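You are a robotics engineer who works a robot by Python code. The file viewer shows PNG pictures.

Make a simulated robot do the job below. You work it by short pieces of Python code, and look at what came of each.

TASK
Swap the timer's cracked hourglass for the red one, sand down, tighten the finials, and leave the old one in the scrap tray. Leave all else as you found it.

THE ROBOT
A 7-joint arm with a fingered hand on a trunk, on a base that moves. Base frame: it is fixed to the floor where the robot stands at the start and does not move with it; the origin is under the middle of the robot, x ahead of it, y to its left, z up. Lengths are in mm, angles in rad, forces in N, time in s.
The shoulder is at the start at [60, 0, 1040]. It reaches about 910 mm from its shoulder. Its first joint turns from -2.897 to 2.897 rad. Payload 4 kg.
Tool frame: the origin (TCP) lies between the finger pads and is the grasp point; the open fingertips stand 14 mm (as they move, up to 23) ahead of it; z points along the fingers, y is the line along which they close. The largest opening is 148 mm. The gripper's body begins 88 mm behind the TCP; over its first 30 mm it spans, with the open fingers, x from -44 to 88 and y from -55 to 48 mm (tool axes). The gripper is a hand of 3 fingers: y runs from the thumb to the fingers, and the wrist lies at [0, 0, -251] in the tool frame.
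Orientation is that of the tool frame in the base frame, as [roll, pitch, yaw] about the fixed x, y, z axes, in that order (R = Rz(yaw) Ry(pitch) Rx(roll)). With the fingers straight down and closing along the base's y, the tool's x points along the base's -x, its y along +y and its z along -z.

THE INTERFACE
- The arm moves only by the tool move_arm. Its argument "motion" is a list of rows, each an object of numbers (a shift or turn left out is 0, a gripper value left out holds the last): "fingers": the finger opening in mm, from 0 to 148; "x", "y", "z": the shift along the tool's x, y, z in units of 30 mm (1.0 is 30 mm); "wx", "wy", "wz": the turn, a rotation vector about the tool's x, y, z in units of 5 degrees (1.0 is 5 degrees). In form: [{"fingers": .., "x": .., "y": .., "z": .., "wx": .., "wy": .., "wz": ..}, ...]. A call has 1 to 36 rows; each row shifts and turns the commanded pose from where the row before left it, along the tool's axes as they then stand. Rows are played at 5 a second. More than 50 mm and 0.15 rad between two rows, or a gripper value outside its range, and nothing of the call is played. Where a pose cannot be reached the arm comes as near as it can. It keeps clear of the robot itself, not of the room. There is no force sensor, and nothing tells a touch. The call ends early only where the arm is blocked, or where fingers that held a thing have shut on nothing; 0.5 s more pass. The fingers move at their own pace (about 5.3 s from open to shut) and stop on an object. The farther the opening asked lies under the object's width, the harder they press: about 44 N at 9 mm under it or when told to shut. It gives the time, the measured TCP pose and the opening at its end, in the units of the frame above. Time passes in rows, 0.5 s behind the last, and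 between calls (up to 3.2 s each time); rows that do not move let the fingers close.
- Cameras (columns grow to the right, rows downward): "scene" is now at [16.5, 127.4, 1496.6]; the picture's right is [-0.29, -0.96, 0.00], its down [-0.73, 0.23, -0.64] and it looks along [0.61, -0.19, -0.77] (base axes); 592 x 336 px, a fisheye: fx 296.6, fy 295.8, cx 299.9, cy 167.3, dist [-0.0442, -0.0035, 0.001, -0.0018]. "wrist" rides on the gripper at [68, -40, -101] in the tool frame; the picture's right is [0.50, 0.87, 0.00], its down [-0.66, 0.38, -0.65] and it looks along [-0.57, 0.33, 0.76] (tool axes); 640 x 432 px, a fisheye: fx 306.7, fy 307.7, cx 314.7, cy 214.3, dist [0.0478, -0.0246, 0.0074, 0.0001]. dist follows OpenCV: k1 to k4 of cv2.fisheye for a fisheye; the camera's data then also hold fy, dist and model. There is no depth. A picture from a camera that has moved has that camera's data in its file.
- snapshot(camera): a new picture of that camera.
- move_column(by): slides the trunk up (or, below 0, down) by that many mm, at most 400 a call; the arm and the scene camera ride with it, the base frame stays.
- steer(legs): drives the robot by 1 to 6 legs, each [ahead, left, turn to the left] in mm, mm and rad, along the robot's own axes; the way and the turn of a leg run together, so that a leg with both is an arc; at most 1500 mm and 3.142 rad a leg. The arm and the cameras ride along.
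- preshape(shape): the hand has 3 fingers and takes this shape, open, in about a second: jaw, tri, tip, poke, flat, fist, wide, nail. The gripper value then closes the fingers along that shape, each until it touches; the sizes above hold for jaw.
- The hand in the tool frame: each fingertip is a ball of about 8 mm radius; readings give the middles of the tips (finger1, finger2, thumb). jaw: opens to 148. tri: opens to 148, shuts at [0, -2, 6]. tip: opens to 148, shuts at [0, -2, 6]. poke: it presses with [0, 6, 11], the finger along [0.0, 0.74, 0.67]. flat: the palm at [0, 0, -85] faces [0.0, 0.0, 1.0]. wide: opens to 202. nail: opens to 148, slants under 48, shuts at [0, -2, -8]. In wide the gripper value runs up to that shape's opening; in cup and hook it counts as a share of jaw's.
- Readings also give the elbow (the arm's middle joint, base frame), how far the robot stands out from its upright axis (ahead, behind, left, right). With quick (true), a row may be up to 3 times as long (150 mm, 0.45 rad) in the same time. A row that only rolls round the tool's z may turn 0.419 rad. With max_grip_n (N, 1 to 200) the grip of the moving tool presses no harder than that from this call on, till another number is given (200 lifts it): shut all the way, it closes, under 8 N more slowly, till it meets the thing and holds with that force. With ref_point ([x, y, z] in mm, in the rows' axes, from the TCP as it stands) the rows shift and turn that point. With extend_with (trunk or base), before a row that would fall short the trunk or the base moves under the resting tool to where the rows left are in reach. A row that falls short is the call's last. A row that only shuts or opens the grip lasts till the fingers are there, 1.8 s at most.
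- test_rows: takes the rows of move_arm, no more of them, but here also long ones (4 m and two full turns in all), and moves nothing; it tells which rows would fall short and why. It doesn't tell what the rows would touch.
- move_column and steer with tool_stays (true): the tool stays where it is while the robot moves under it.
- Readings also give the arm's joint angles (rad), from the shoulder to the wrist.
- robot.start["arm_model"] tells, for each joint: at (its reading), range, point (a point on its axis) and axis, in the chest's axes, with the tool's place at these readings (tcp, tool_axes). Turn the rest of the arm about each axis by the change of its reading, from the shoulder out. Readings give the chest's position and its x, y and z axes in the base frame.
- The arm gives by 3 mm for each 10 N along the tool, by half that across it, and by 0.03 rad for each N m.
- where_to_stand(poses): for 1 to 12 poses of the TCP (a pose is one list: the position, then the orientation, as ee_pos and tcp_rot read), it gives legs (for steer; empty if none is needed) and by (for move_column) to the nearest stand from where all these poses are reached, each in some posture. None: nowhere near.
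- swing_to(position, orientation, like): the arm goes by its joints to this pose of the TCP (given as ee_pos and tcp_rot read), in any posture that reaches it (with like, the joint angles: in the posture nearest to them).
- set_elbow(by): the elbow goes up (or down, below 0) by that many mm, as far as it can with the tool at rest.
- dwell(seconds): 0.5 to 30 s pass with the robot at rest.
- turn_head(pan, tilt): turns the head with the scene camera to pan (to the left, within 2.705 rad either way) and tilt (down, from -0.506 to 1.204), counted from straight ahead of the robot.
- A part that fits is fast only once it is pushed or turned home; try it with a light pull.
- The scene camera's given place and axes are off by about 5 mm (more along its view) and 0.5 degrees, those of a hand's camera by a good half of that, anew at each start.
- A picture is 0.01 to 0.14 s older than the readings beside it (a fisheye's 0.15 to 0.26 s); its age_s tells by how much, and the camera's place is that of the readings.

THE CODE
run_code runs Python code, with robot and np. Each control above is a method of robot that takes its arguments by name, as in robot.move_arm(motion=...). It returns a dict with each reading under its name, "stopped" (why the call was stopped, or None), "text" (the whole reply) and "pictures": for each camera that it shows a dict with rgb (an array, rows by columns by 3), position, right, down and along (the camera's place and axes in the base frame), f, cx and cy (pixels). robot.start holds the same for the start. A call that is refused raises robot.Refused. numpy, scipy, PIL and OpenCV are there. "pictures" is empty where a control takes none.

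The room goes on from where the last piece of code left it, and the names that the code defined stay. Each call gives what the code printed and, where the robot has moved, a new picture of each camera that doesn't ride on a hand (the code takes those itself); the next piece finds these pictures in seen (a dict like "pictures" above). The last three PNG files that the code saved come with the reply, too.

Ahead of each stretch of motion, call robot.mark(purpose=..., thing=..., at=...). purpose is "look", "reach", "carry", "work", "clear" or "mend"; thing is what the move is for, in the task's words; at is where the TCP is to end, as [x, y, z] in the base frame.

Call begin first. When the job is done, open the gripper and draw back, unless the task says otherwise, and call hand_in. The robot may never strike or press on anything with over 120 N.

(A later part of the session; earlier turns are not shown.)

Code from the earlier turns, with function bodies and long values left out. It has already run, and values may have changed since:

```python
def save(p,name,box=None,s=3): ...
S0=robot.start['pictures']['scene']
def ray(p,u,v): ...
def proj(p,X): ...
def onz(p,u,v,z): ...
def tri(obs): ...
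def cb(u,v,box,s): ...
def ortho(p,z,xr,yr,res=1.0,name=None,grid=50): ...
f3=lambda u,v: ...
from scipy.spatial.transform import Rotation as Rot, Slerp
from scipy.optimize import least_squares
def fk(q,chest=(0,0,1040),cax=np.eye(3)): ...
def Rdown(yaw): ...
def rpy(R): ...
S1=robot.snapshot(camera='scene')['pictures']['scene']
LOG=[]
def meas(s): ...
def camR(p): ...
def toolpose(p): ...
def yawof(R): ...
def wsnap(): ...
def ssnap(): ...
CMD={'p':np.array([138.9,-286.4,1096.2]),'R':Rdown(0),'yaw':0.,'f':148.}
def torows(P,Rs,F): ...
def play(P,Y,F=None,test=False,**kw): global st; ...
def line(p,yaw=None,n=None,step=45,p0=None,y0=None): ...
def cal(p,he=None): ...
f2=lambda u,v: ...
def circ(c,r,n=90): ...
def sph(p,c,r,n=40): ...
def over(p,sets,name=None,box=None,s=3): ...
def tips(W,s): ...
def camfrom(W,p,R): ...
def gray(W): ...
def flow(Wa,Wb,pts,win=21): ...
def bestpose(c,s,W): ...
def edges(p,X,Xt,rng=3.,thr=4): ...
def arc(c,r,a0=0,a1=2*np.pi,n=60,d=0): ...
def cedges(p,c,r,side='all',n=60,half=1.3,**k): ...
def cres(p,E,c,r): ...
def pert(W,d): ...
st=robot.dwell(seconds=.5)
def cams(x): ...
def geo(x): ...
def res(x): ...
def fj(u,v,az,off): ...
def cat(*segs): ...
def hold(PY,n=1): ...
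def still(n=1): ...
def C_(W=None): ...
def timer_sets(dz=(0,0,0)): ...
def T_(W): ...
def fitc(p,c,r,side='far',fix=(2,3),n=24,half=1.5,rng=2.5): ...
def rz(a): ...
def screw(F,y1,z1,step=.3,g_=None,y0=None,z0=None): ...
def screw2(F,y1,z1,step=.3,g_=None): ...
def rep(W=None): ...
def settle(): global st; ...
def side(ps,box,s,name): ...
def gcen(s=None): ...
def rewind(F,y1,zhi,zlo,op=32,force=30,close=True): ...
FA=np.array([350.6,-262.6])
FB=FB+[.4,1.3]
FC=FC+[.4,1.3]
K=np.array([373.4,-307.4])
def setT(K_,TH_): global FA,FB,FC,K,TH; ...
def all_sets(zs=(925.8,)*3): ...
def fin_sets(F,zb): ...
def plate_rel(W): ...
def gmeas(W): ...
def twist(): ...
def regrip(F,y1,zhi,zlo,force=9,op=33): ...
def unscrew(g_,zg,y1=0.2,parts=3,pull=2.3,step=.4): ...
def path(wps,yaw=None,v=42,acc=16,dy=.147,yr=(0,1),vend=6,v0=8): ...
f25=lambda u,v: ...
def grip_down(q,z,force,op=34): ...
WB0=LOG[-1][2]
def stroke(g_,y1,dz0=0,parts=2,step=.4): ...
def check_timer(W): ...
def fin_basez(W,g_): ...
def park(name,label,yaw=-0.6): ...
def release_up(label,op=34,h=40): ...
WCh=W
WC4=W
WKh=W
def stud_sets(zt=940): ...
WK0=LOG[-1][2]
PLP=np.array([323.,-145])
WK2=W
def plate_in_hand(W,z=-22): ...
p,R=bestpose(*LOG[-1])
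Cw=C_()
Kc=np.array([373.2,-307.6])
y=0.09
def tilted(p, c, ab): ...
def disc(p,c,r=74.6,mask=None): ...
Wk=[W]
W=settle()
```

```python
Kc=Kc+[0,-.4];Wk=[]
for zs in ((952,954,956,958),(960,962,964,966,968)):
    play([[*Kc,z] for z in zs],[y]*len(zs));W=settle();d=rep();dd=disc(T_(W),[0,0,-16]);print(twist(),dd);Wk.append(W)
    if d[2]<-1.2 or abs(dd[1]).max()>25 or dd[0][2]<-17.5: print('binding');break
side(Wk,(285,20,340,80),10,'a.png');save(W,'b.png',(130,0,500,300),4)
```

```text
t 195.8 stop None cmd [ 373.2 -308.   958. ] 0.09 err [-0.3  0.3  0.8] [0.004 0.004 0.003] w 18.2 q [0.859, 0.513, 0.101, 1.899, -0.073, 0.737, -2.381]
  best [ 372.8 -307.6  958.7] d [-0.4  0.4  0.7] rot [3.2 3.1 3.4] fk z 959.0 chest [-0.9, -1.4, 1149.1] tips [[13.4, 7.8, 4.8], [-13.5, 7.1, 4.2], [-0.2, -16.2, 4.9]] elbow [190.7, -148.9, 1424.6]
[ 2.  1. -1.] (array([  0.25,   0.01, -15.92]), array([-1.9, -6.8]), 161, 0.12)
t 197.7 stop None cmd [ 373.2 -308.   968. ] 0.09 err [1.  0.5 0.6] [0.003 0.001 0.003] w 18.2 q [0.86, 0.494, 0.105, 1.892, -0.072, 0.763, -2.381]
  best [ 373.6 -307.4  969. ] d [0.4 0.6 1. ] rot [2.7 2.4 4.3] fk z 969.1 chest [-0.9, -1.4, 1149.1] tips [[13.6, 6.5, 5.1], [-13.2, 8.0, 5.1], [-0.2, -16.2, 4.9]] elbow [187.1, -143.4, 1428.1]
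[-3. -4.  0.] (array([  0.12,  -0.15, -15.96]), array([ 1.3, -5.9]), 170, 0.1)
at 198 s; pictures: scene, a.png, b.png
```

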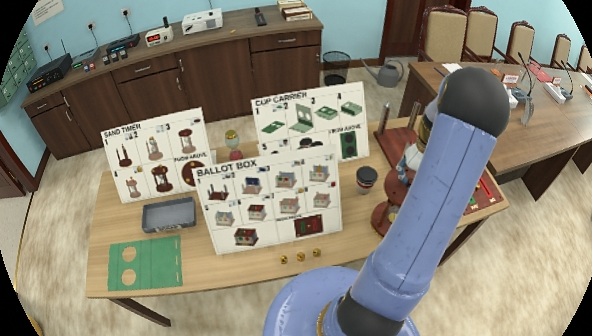

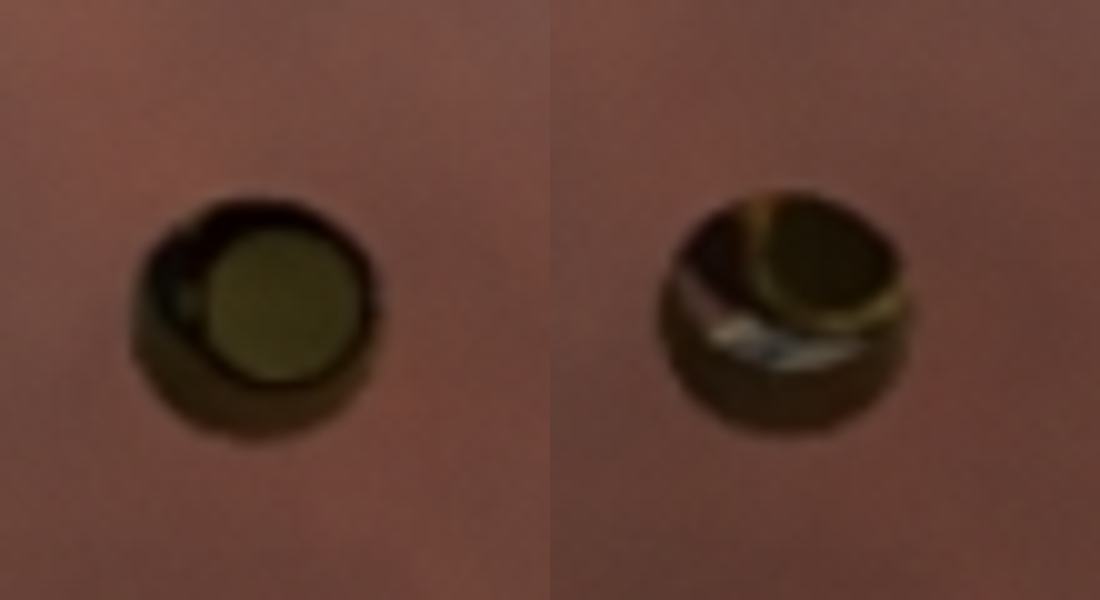

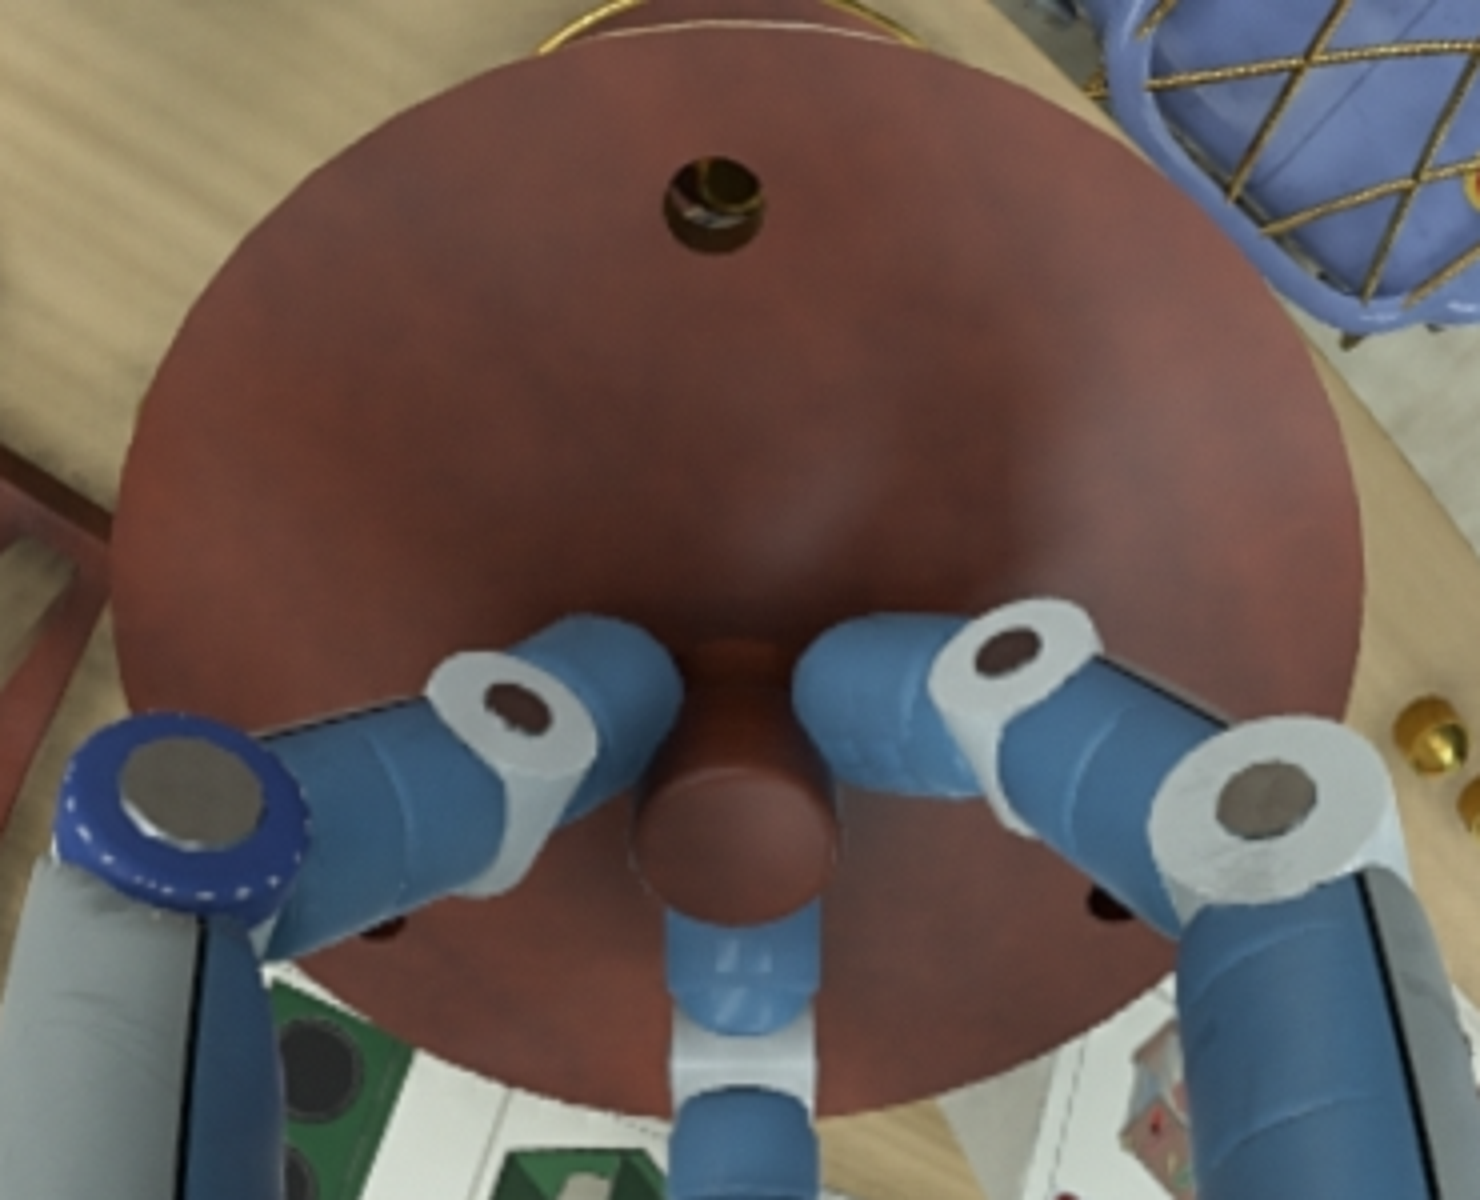

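```python
PY=path([[*Kc,988],[352,-235,994],[326,-152,975],[321,-143,900],[*PLP,790]],v=34,acc=10,v0=6,vend=14)
PY=cat(PY,([[*PLP,z] for z in (780,774,771)],[y]*3))
play(*PY,max_grip_n=12);W=settle();rep();print(twist(),disc(T_(W),[0,0,-16]))
save(W,'a.png',s=2.5);save(ssnap(),'b.png',(260,130,470,290),6)
```

```text
t 201.9 stop None cmd [ 323. -145.  771.] 0.09 err [ 1.5  1.4 -1.4] [0.003 0.003 0.005] w 16.9 q [0.496, 0.841, -0.007, 2.334, -0.23, -0.03, -1.936]
  best [ 323.6 -144.2  771.7] d [0.6 0.8 0.7] rot [2.7 2.5 4.4] fk z 772.6 chest [-0.9, -1.3, 1149.1] tips [[14.0, 6.9, 5.6], [-13.8, 7.2, 5.1], [0.1, -16.9, 6.2]] elbow [304.7, -130.9, 1347.1]
[-1. -0.  0.] (array([  0.14,  -0.52, -16.54]), array([25.5, -3.4]), 169, 0.11)
at 202 s; pictures: scene, a.png, b.png
```

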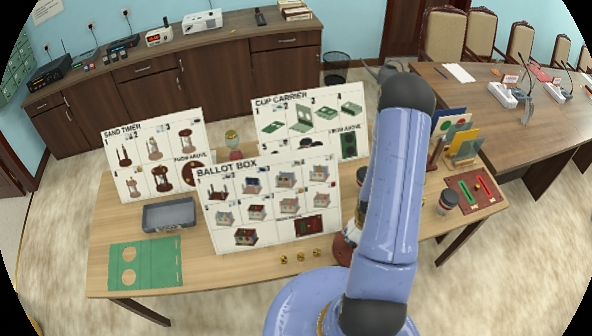

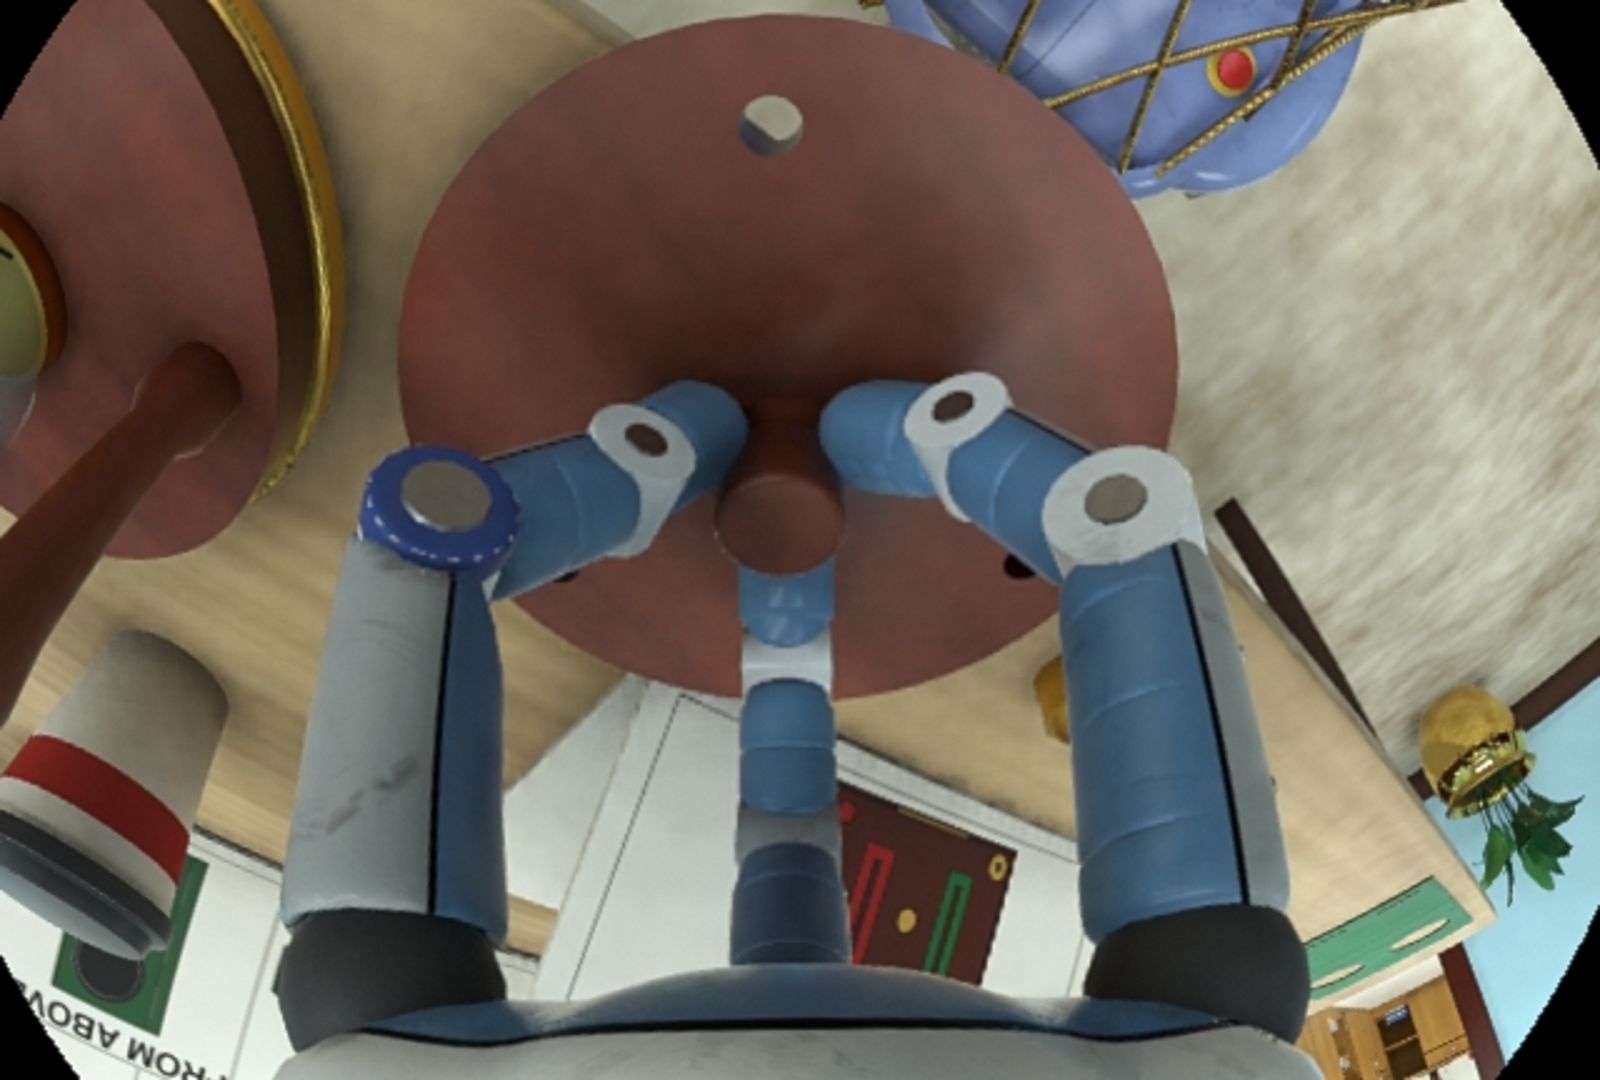

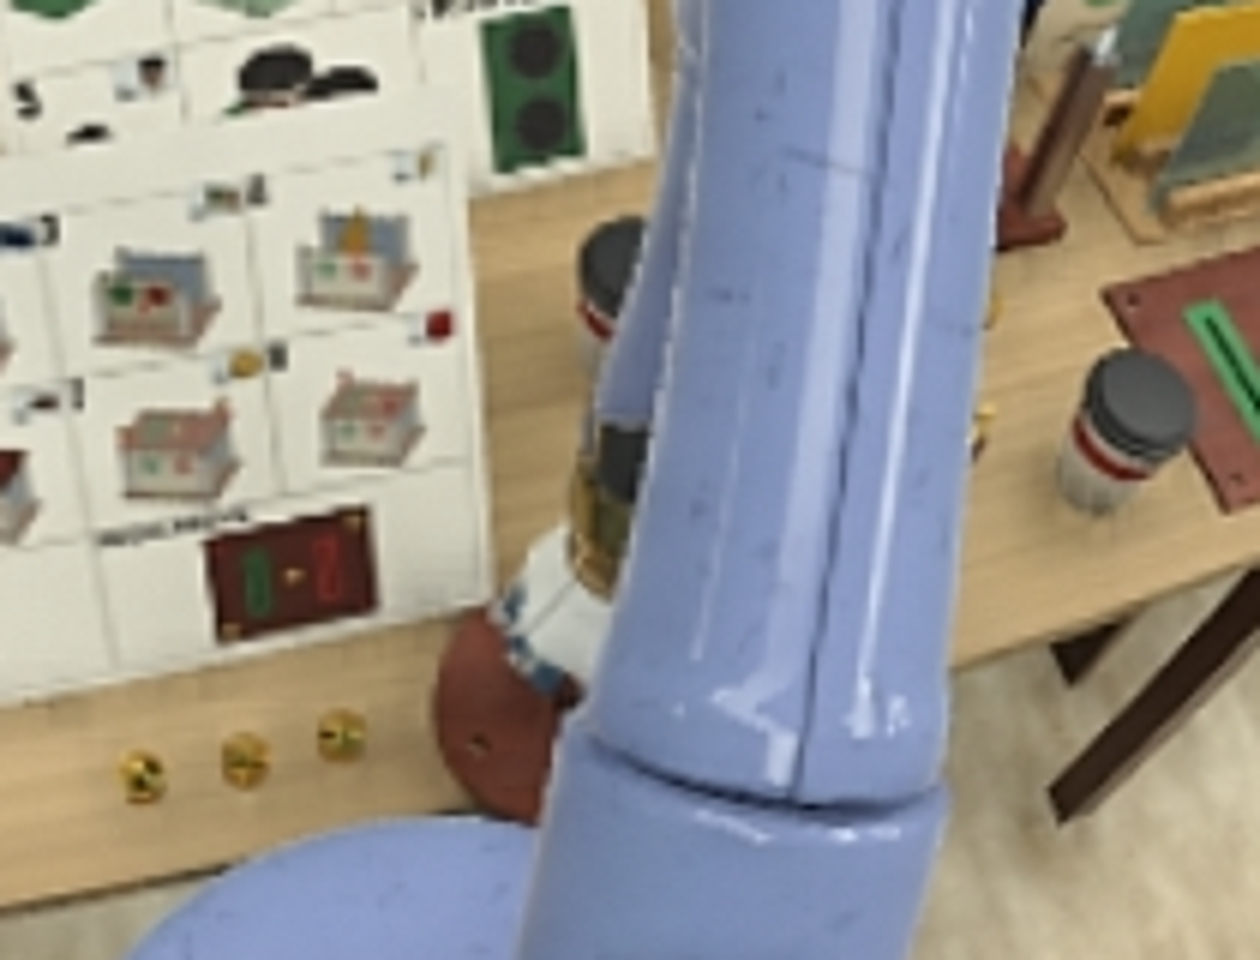

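```python
play([[*PLP,769],[*PLP,767.6]],[y]*2);W=settle();d=rep();dd=disc(T_(W),[0,0,-16]);print(dd);WPL=W
if abs(dd[1]).max()<16:
    release_up("timer's top plate",op=36)
    robot.mark(purpose='reach',thing='cracked hourglass',at=[*K,900])
    PY=path([[323,-145,900],[330,-165,968],[360,-260,985],[*K,972]])
    n=len(PY[0]);play(*PY,[36]*(n-5)+[66]*5);W=settle();rep();WH0=W
    save(W,'a.png',s=2.5);save(ssnap(),'b.png',(260,130,470,290),6)
```

```text
t 203.2 stop None cmd [ 323.  -145.   767.6] 0.09 err [1.2 0.7 0.4] [-0.001  0.002  0.004] w 17.8 q [0.49, 0.85, -0.01, 2.33, -0.229, -0.037, -1.934]
  best [ 323.8 -144.5  769.1] d [0.8 0.5 1.5] rot [-0.   1.8  4.1] fk z 769.7 chest [-1.0, -1.3, 1149.1] tips [[14.0, 6.9, 5.6], [-13.8, 7.2, 5.1], [0.1, -16.9, 6.2]] elbow [303.2, -131.1, 1341.3]
(array([  0.17,  -0.53, -16.4 ]), array([-6.8, -2.3]), 174, 0.12)
t 205.8 stop None cmd [ 323.  -145.   807.6] 0.09 err [ 0.3  0.9 -0.4] [0.002 0.003 0.004] w 36.3 q [0.524, 0.717, 0.021, 2.375, -0.244, 0.052, -1.929]
t 208.5 stop None cmd [ 373.  -307.8  972. ] 0.09 err [ 1.6 -0.1  0.4] [0.    0.002 0.003] w 65.7 q [0.878, 0.489, 0.129, 1.885, -0.087, 0.775, -2.365]
  best [ 374.8 -307.8  973.5] d [ 1.8 -0.   1.5] rot [-0.3  0.7  1.4] fk z 973.9 chest [-1.0, -1.3, 1148.9] tips [[35.9, 21.2, 5.5], [-33.9, 20.5, 5.9], [0.0, -41.1, 6.6]] elbow [184.4, -143.6, 1427.7]
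at 209 s; pictures: scene, a.png, b.png
```

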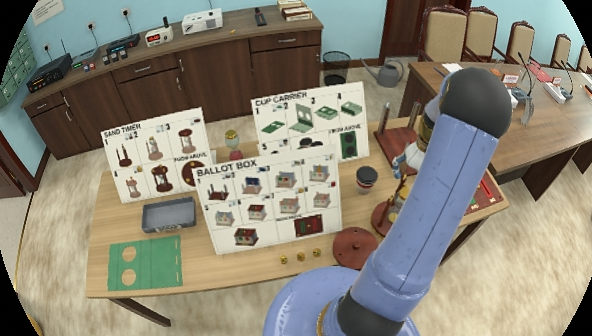

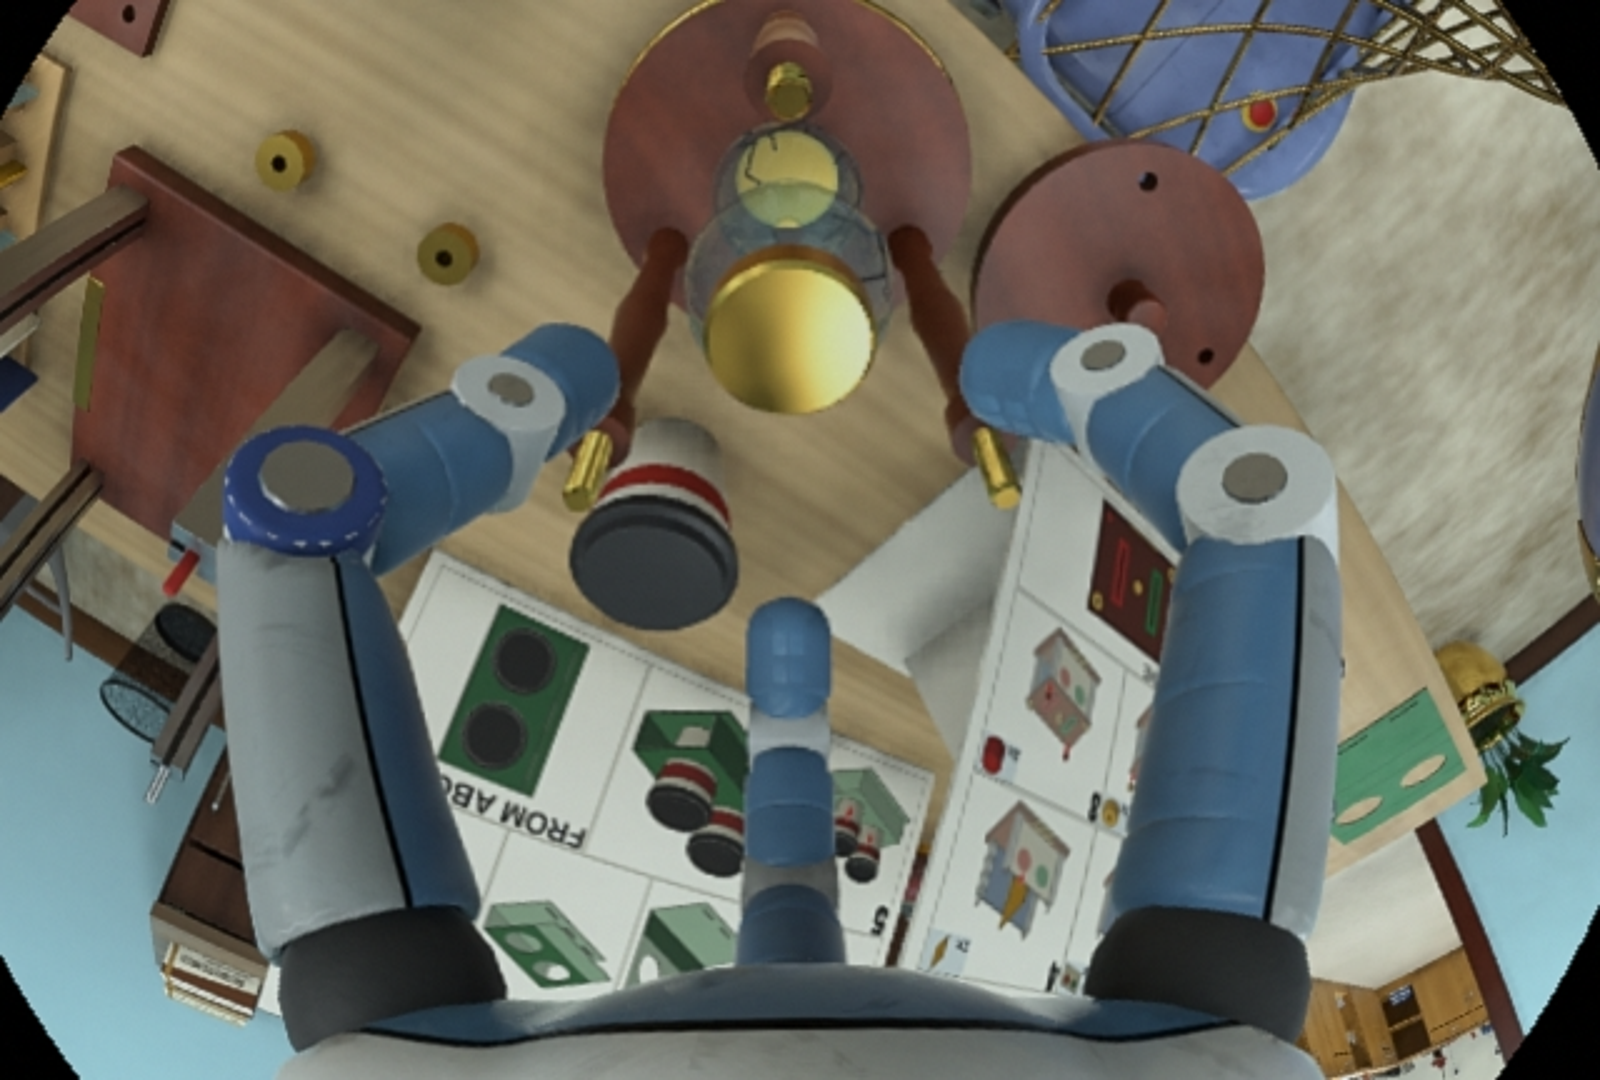

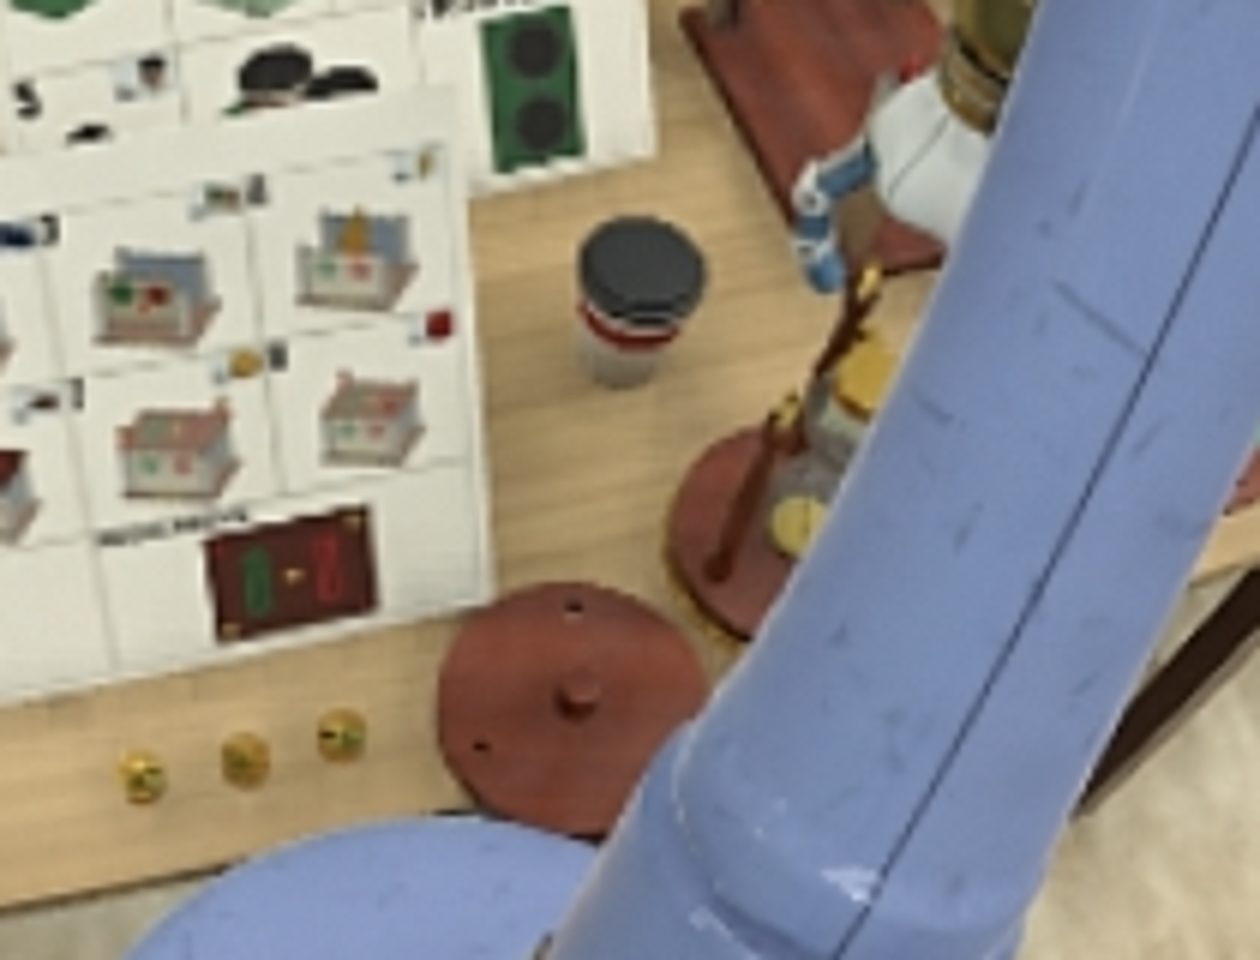

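```python
Cw=C_()
print('cap',fitc(Cw,[*K,915],20,'all',fix=(),n=60,rng=4), fitc(Cw,[*K,915],20,'far',fix=(3,),n=60,half=2.2,rng=4))
for z in (905,910,915,920): print(z,fitc(Cw,[*onz(Cw,*f25(790,338),z)],20,'far',fix=(2,),n=60,half=2.2,rng=4))
print('studs',[onz(Cw,*f25(*q),937).round(1) for q in [(1004,496),(789,96),(579,496)]],FA,FB,FC)
sets=[circ([*K,912],20,40),circ([*K,902],20,40),circ([*K,880],27.5,60),circ([*K,790],27.5,50),circ([*K,761],20.5,30)]
over(Cw,sets,'a.png',(240,0,390,190),7)
over(C_(WPL),[circ([*K,761],20.5,40),circ([*K,761],75,150),circ([*K,767],20,40),circ([*K,790],27.5,60)],'b.png',(0,0,160,240),5)
# scene camera correction from known points
KN=[((401.5,-130.5,743),f3(1025,690)),((430.5,290.5,743),f3(651,763)),((366.4,-319.4,949),f3(1240,563)),((350.2,-263.9,942),f3(1198,598)),((326.7,-361.3,942),f3(1289,586)),((422.7,-333,942),f3(1221,523))]
Sn=ssnap();f6=lambda u,v:cb(u,v,(260,130),6)
KN+=[((355.5,85,753),f6(142,776)),((350.5,29.7,753),f6(246,759)),((346.6,-23.3,753),f6(341,735)),((324,-145,776),f6(582,692))]
s_=least_squares(lambda h:np.r_[np.concatenate([(proj(cal(S1,h),X)[0]-uv)/.5 for X,uv in KN]),h[:3]/5,h[3:]/.008],np.zeros(6),x_scale='jac');HS=s_.x;print(HS,s_.fun.round(1))
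S1c=cal(S1,HS);S0c=cal(S0,HS)
for z in (895,900,905): print('red',onz(S1c,*cb(635,386,(160,90),9),z),onz(S0c,*cb(1162,317,(80,70),8),z))
print('tray rim',[onz(S1c,*f3(*q),778).round() for q in [(430,616),(581,589),(586,664),(424,688)]])
print('tray foot',[onz(S1c,*f3(*q),741).round() for q in [(586,680),(434,699)]])
for n,a,b in [('ballot TL',(576,505),(542,424)),('sand TR',(604,322),(583,246)),('sand TL',(301,392),(267,331)),('cup TL',(752,298),(742,218)),('cup TR',(1087,244),(1098,171))]:
    print(n,tri([(S1c,*f3(*a)),(S0c,*f3(*b))]))
print('sand card foot',onz(S1c,*f3(365,609),743),onz(S1c,*f3(590,573),743))
Cb=C_(WB0)
for q in [(870,450),(1000,420),(1100,405),(1200,440),(1260,520),(1300,620),(1320,740)]:
    o,d=ray(Cb,*cb(*q,(150,0),3));print('lattice',[(o+d*(yy-o[1])/d[1]).round() for yy in (0,60)])
```

```text
cap (array([ 1169.696,   255.278, -1073.928,   262.313]), 56, 0.21) (array([ 375.907, -307.001,  909.877,   20.   ]), 60, 0.16)
905 (array([ 377.864, -305.615,  905.   ,   20.592]), 60, 0.16)
910 (array([ 375.857, -307.037,  910.   ,   19.985]), 60, 0.16)
915 (array([ 373.85 , -308.458,  915.   ,   19.378]), 60, 0.16)
920 (array([ 371.843, -309.879,  920.   ,   18.77 ]), 60, 0.16)
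studs [array([ 367. , -251.7,  937. ]), array([ 325.8, -342. ,  937. ]), array([ 423.8, -331.9,  937. ])] [ 367.671 -250.347] [ 325.908 -341.141] [ 425.42  -331.912]
[ -1.608   0.481 -12.514  -0.006  -0.004   0.003] [ 1.1  0.5 -0.9  1.  -0.3  0.6  0.3 -1.   0.5  1.3  0.6 -0.7 -0.9  0.3
 -0.6 -0.6  0.8  0.3 -0.8 -1.4 -0.3  0.1 -2.5 -0.8 -0.5  0.4]
red [812.776 151.782 895.   ] [811.821 151.663 895.   ]
red [807.202 151.641 900.   ] [805.25  151.498 900.   ]
red [801.628 151.5   905.   ] [798.678 151.332 905.   ]
tray rim [array([673., 543., 778.]), array([660., 335., 778.]), array([554., 339., 778.]), array([570., 550., 778.])]
tray foot [array([556., 350., 741.]), array([576., 554., 741.])]
ballot TL (array([587.197, 279.273, 999.756]), [0.2, 0.2])
sand TR (array([867.16 , 234.867, 997.602]), [0.2, 0.2])
sand TL (array([935.681, 682.364, 976.856]), [0.8, 0.8])
cup TL (array([ 835.656,   58.195, 1006.337]), [0.6, 0.6])
cup TR (array([ 843.067, -371.23 ,  994.108]), [0.4, 0.4])
sand card foot [738.849 666.696 743.   ] [708.378 329.582 743.   ]
lattice [array([206.,   0., 462.]), array([195.,  60., 377.])]
lattice [array([112.,   0., 496.]), array([ 87.,  60., 416.])]
lattice [array([ 46.,   0., 529.]), array([ 11.,  60., 453.])]
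lattice [array([ 11.,   0., 604.]), array([-29.,  60., 539.])]
lattice [array([ 23.,   0., 686.]), array([-16.,  60., 634.])]
lattice [array([ 47.,   0., 760.]), array([ 12.,  60., 719.])]
lattice [array([ 81.,   0., 828.]), array([ 51.,  60., 796.])]
at 209 s; pictures: a.png, b.png
```

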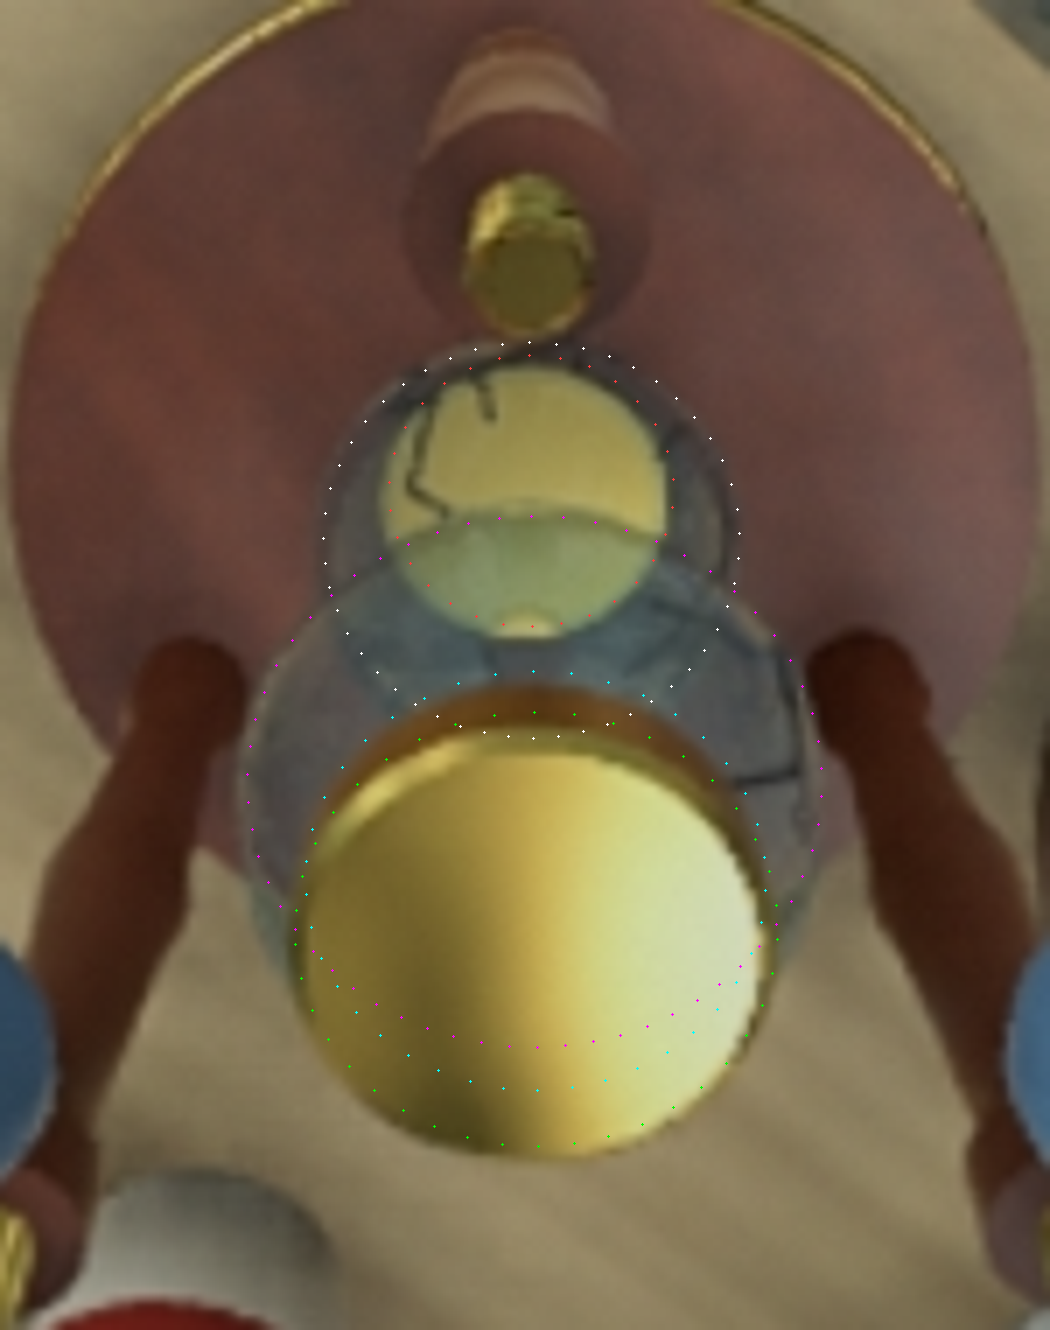

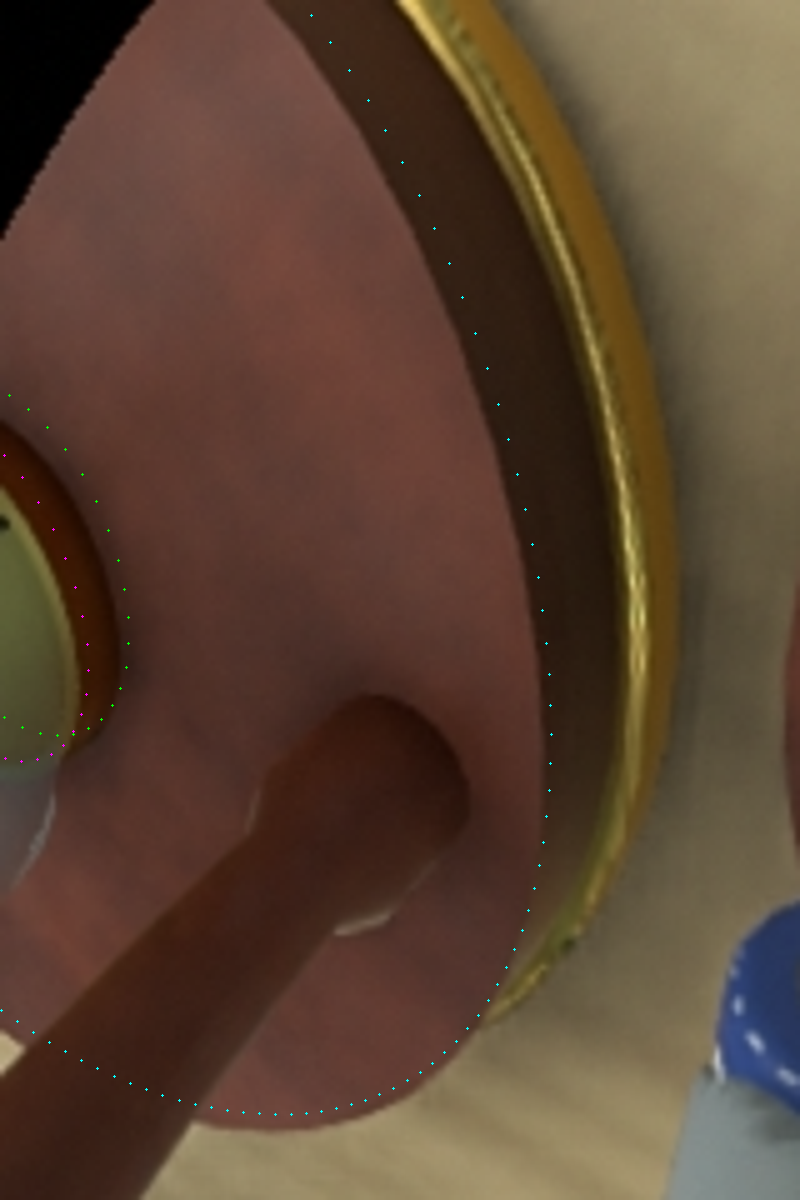

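```python
Kc=np.array([372.4,-307.9]);y=CMD['yaw']
play([[*Kc,z] for z in (960,938,914,898,892,891)],[y]*6,68);W=settle();rep();WH1=W
def cap_rel(W,z=27): return fitc(T_(W),[0,0,z],19.2,'far',fix=(3,),n=60,half=2.2,rng=6)
def hg_sets(c,zt): return [circ([*c,zt],19.2,40),circ([*c,zt-11],19.5,40),circ([*c,zt-33],28,60),circ([*c,zt-127],28,50),circ([*c,zt-160],19.5,30)]
print(cap_rel(W),fitc(C_(W),[*K,918],19.2,'far',fix=(3,),n=60,half=2.2,rng=6))
over(C_(),hg_sets(K,918)+stud_sets(937),'a.png',(130,0,500,400),3)
```

```text
t 210.5 stop None cmd [ 372.4 -307.9  891. ] 0.09 err [ 0.1  1.8 -0.1] [-0.001  0.004  0.004] w 66.9 q [0.864, 0.654, 0.108, 1.92, -0.122, 0.574, -2.339]
  best [ 372.2 -307.   891.7] d [-0.2  0.9  0.7] rot [-0.3  1.1  1.7] fk z 892.2 chest [-0.9, -1.4, 1148.9] tips [[35.9, 21.2, 5.5], [-36.2, 21.3, 6.2], [0.3, -41.7, 6.5]] elbow [216.3, -173.3, 1396.3]
(array([-1.597, -1.922, 26.419, 19.2  ]), 51, 0.18) (array([ 370.859, -309.005,  918.11 ,   19.2  ]), 50, 0.19)
at 211 s; pictures: scene, a.png
```

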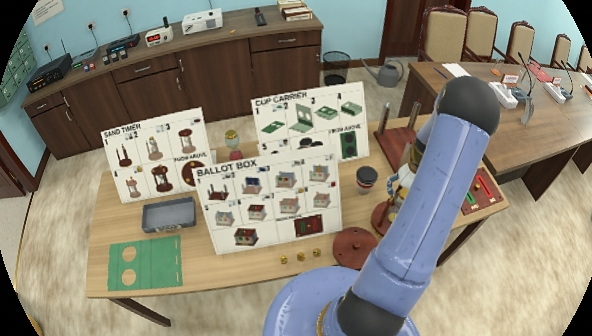

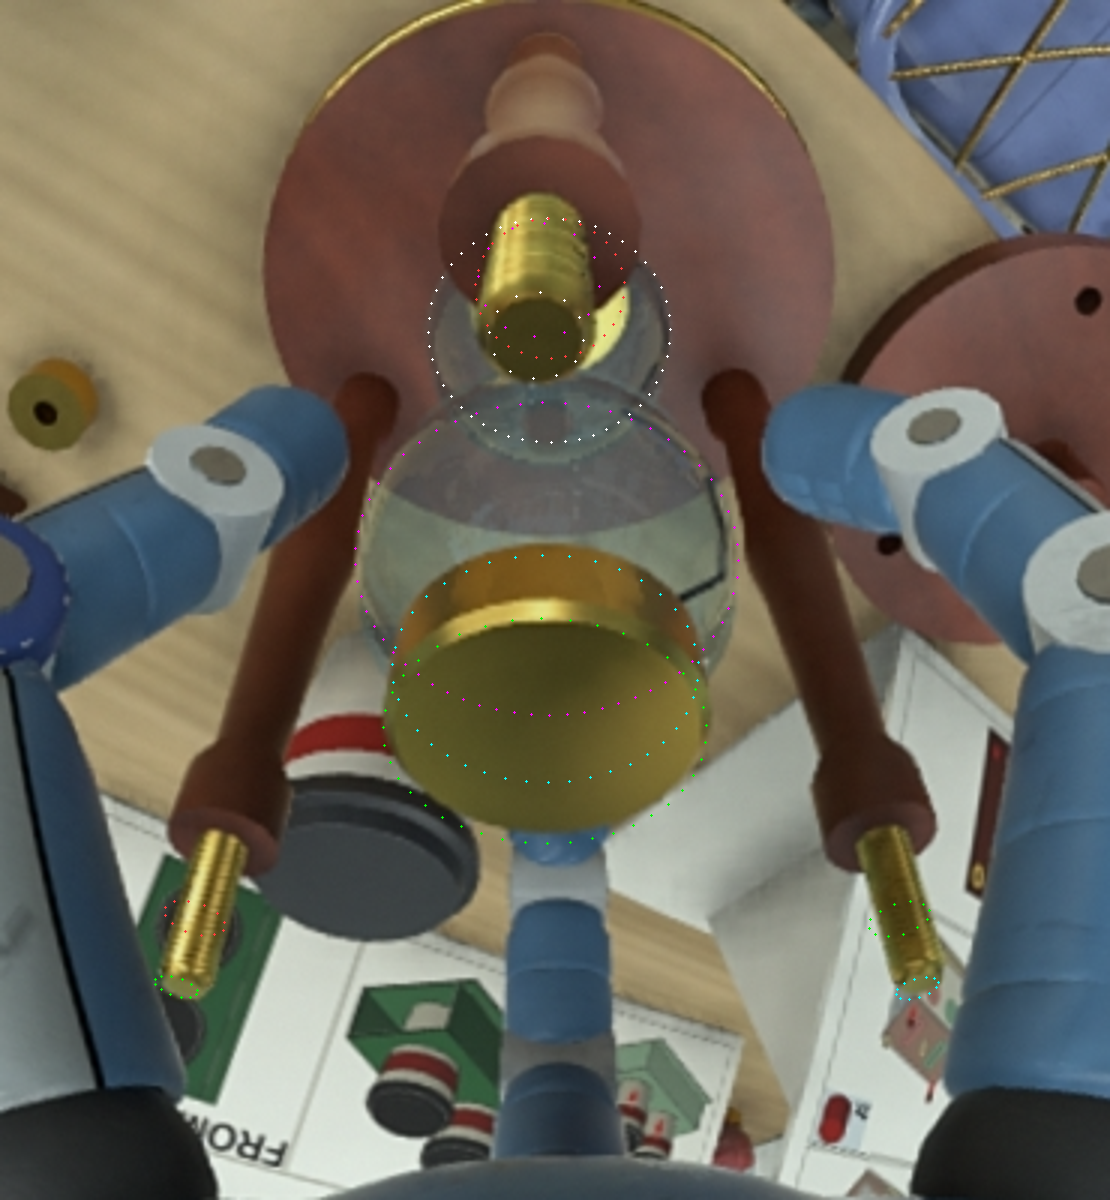

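```python
Kc=Kc+[.5,-.6]
play([[*Kc,890.5]]*3,[y]*3,0,max_grip_n=10);W=settle();rep();print(st['width'],cap_rel(W));WH2=W
robot.mark(purpose='carry',thing='cracked hourglass',at=[615,442,880])
play([[*Kc,z] for z in (892,894,897,901)],[y]*4);W=settle();rep();print(st['width'],cap_rel(W));WH3=W
side([WH2,WH3],(150,0,480,380),2.6,'a.png')
```

```text
t 212.5 stop None cmd [ 372.9 -308.5  890.5] 0.09 err [ 1.5  0.6 -0.4] [-0.001  0.001  0.004] w 51.5 q [0.862, 0.658, 0.108, 1.918, -0.124, 0.572, -2.337]
  best [ 373.5 -307.5  890.8] d [0.6 1.  0.3] rot [-0.5  0.8  4. ] fk z 891.3 chest [-0.9, -1.4, 1148.9] tips [[27.9, 16.7, 5.4], [-28.7, 16.1, 5.3], [-0.1, -33.5, 5.0]] elbow [216.7, -175.3, 1396.2]
51.5 (array([-2.371, -1.727, 27.152, 19.2  ]), 52, 0.22)
t 214.2 stop None cmd [ 372.9 -308.5  901. ] 0.09 err [ 0.7 -0.3 -0.1] [0.    0.002 0.003] w 51.5 q [0.869, 0.635, 0.113, 1.916, -0.12, 0.595, -2.34]
  best [ 372.8 -308.3  901. ] d [-0.1  0.2 -0. ] rot [1.  1.7 1.6] fk z 901.0 chest [-0.9, -1.4, 1148.9] tips [[27.9, 16.7, 5.4], [-28.7, 16.1, 5.3], [-0.1, -33.5, 5.0]] elbow [211.9, -174.6, 1398.3]
51.5 (array([-2.333, -1.84 , 27.046, 19.2  ]), 51, 0.23)
at 215 s; pictures: scene, a.png
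```

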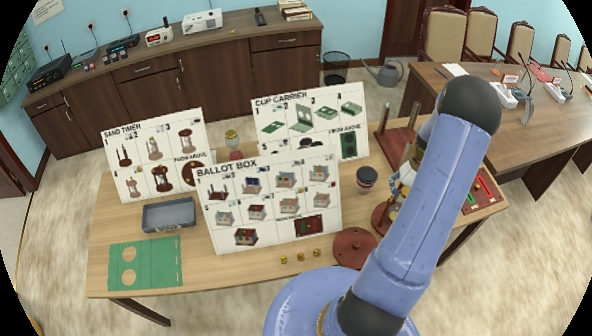

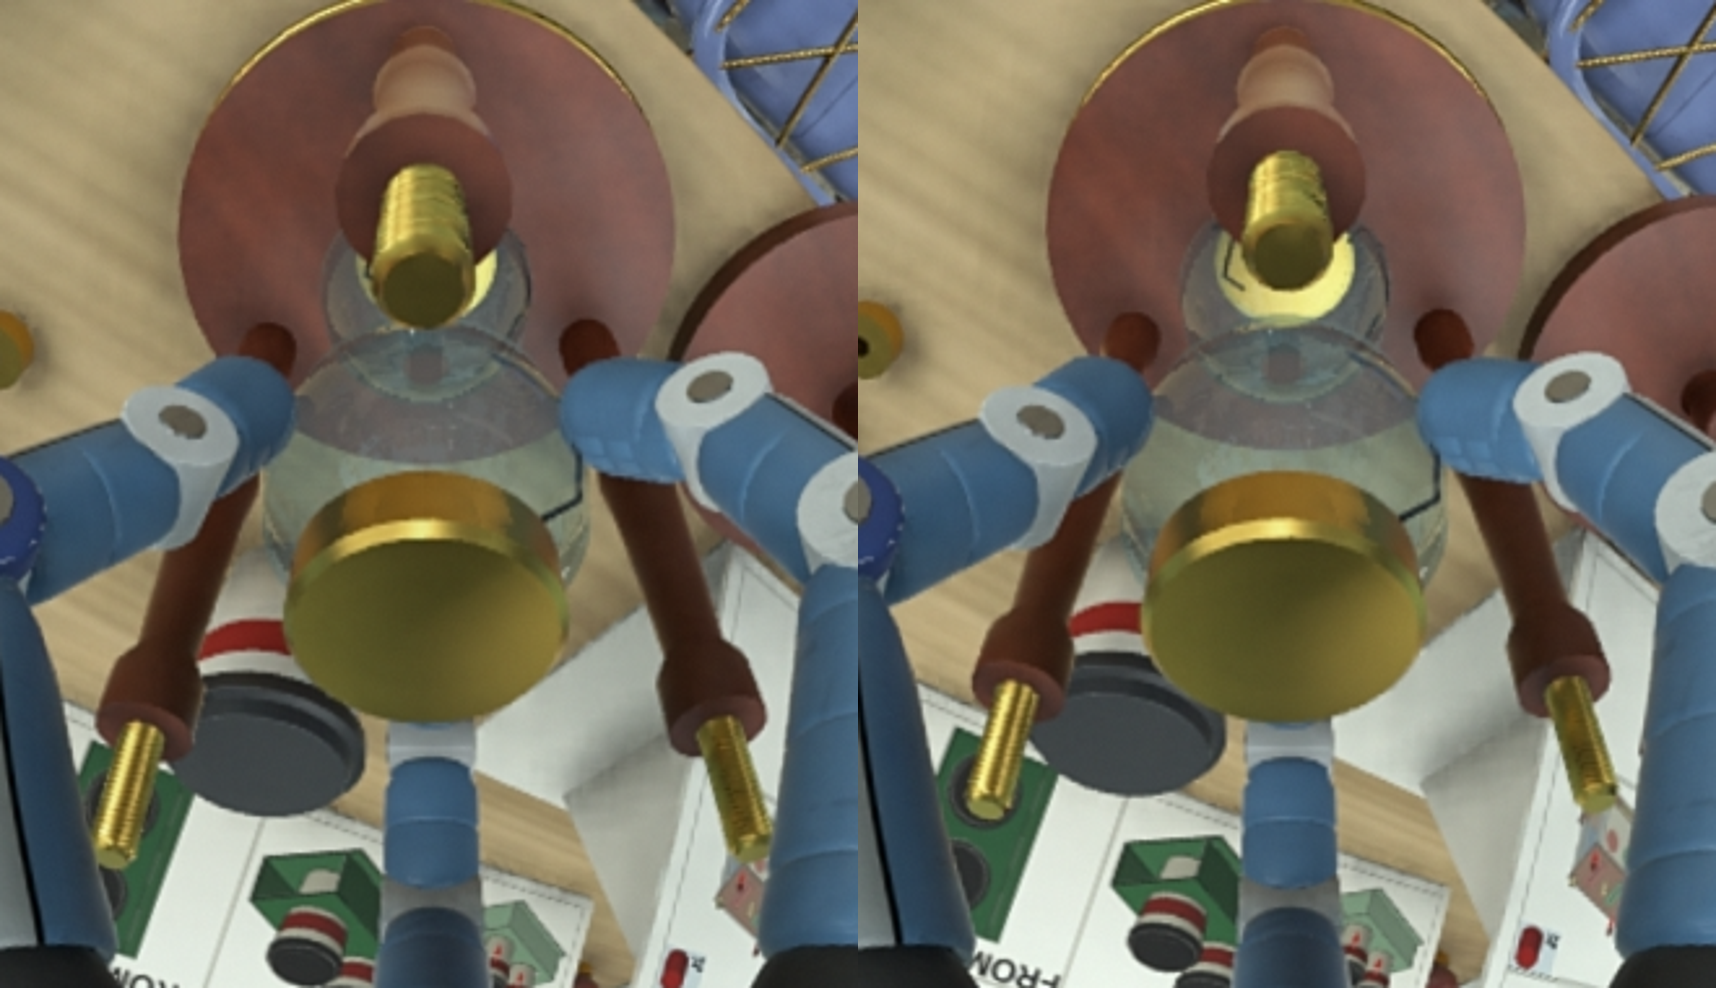

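```python
PY=path([[*Kc,980],[*Kc,1075],[378,-255,1098]],v=36,acc=10,v0=8)
play(*PY);W=settle();rep();print(st['width'],cap_rel(W));WH4=W
PY=path([[392,-50,1100],[400,150,1095],[410,305,1070]],v=42,acc=12)
play(*PY,test=True)
over(C_(),[circ([*K,763],20,30),circ([*K,758],20,30),circ([*K,763],75,90)],'a.png',(170,0,400,200),6)
```

```text
t 217.0 stop None cmd [ 378. -255. 1098.] 0.09 err [ 0.4 -1.7  0.8] [-0.003 -0.001  0.002] w 52.1 q [0.85, 0.211, 0.197, 1.855, -0.049, 1.077, -2.297]
  best [ 377.9 -255.8 1100. ] d [-0.1 -0.8  2. ] rot [0.3 0.5 2.8] fk z 1100.4 chest [-0.9, -1.4, 1148.9] tips [[27.9, 16.7, 5.4], [-28.7, 16.1, 5.3], [-0.1, -33.5, 5.0]] elbow [135.7, -77.0, 1472.1]
52.1 (array([-2.629, -2.191, 27.437, 19.2  ]), 53, 0.15)
every row is in reach
fingertips at the last pose, as now bent (base frame): [[380.0, 319.0, 1066.0], [436.0, 324.0, 1065.0], [413.0, 271.0, 1065.0]]
at 217 s; pictures: scene, a.png
```

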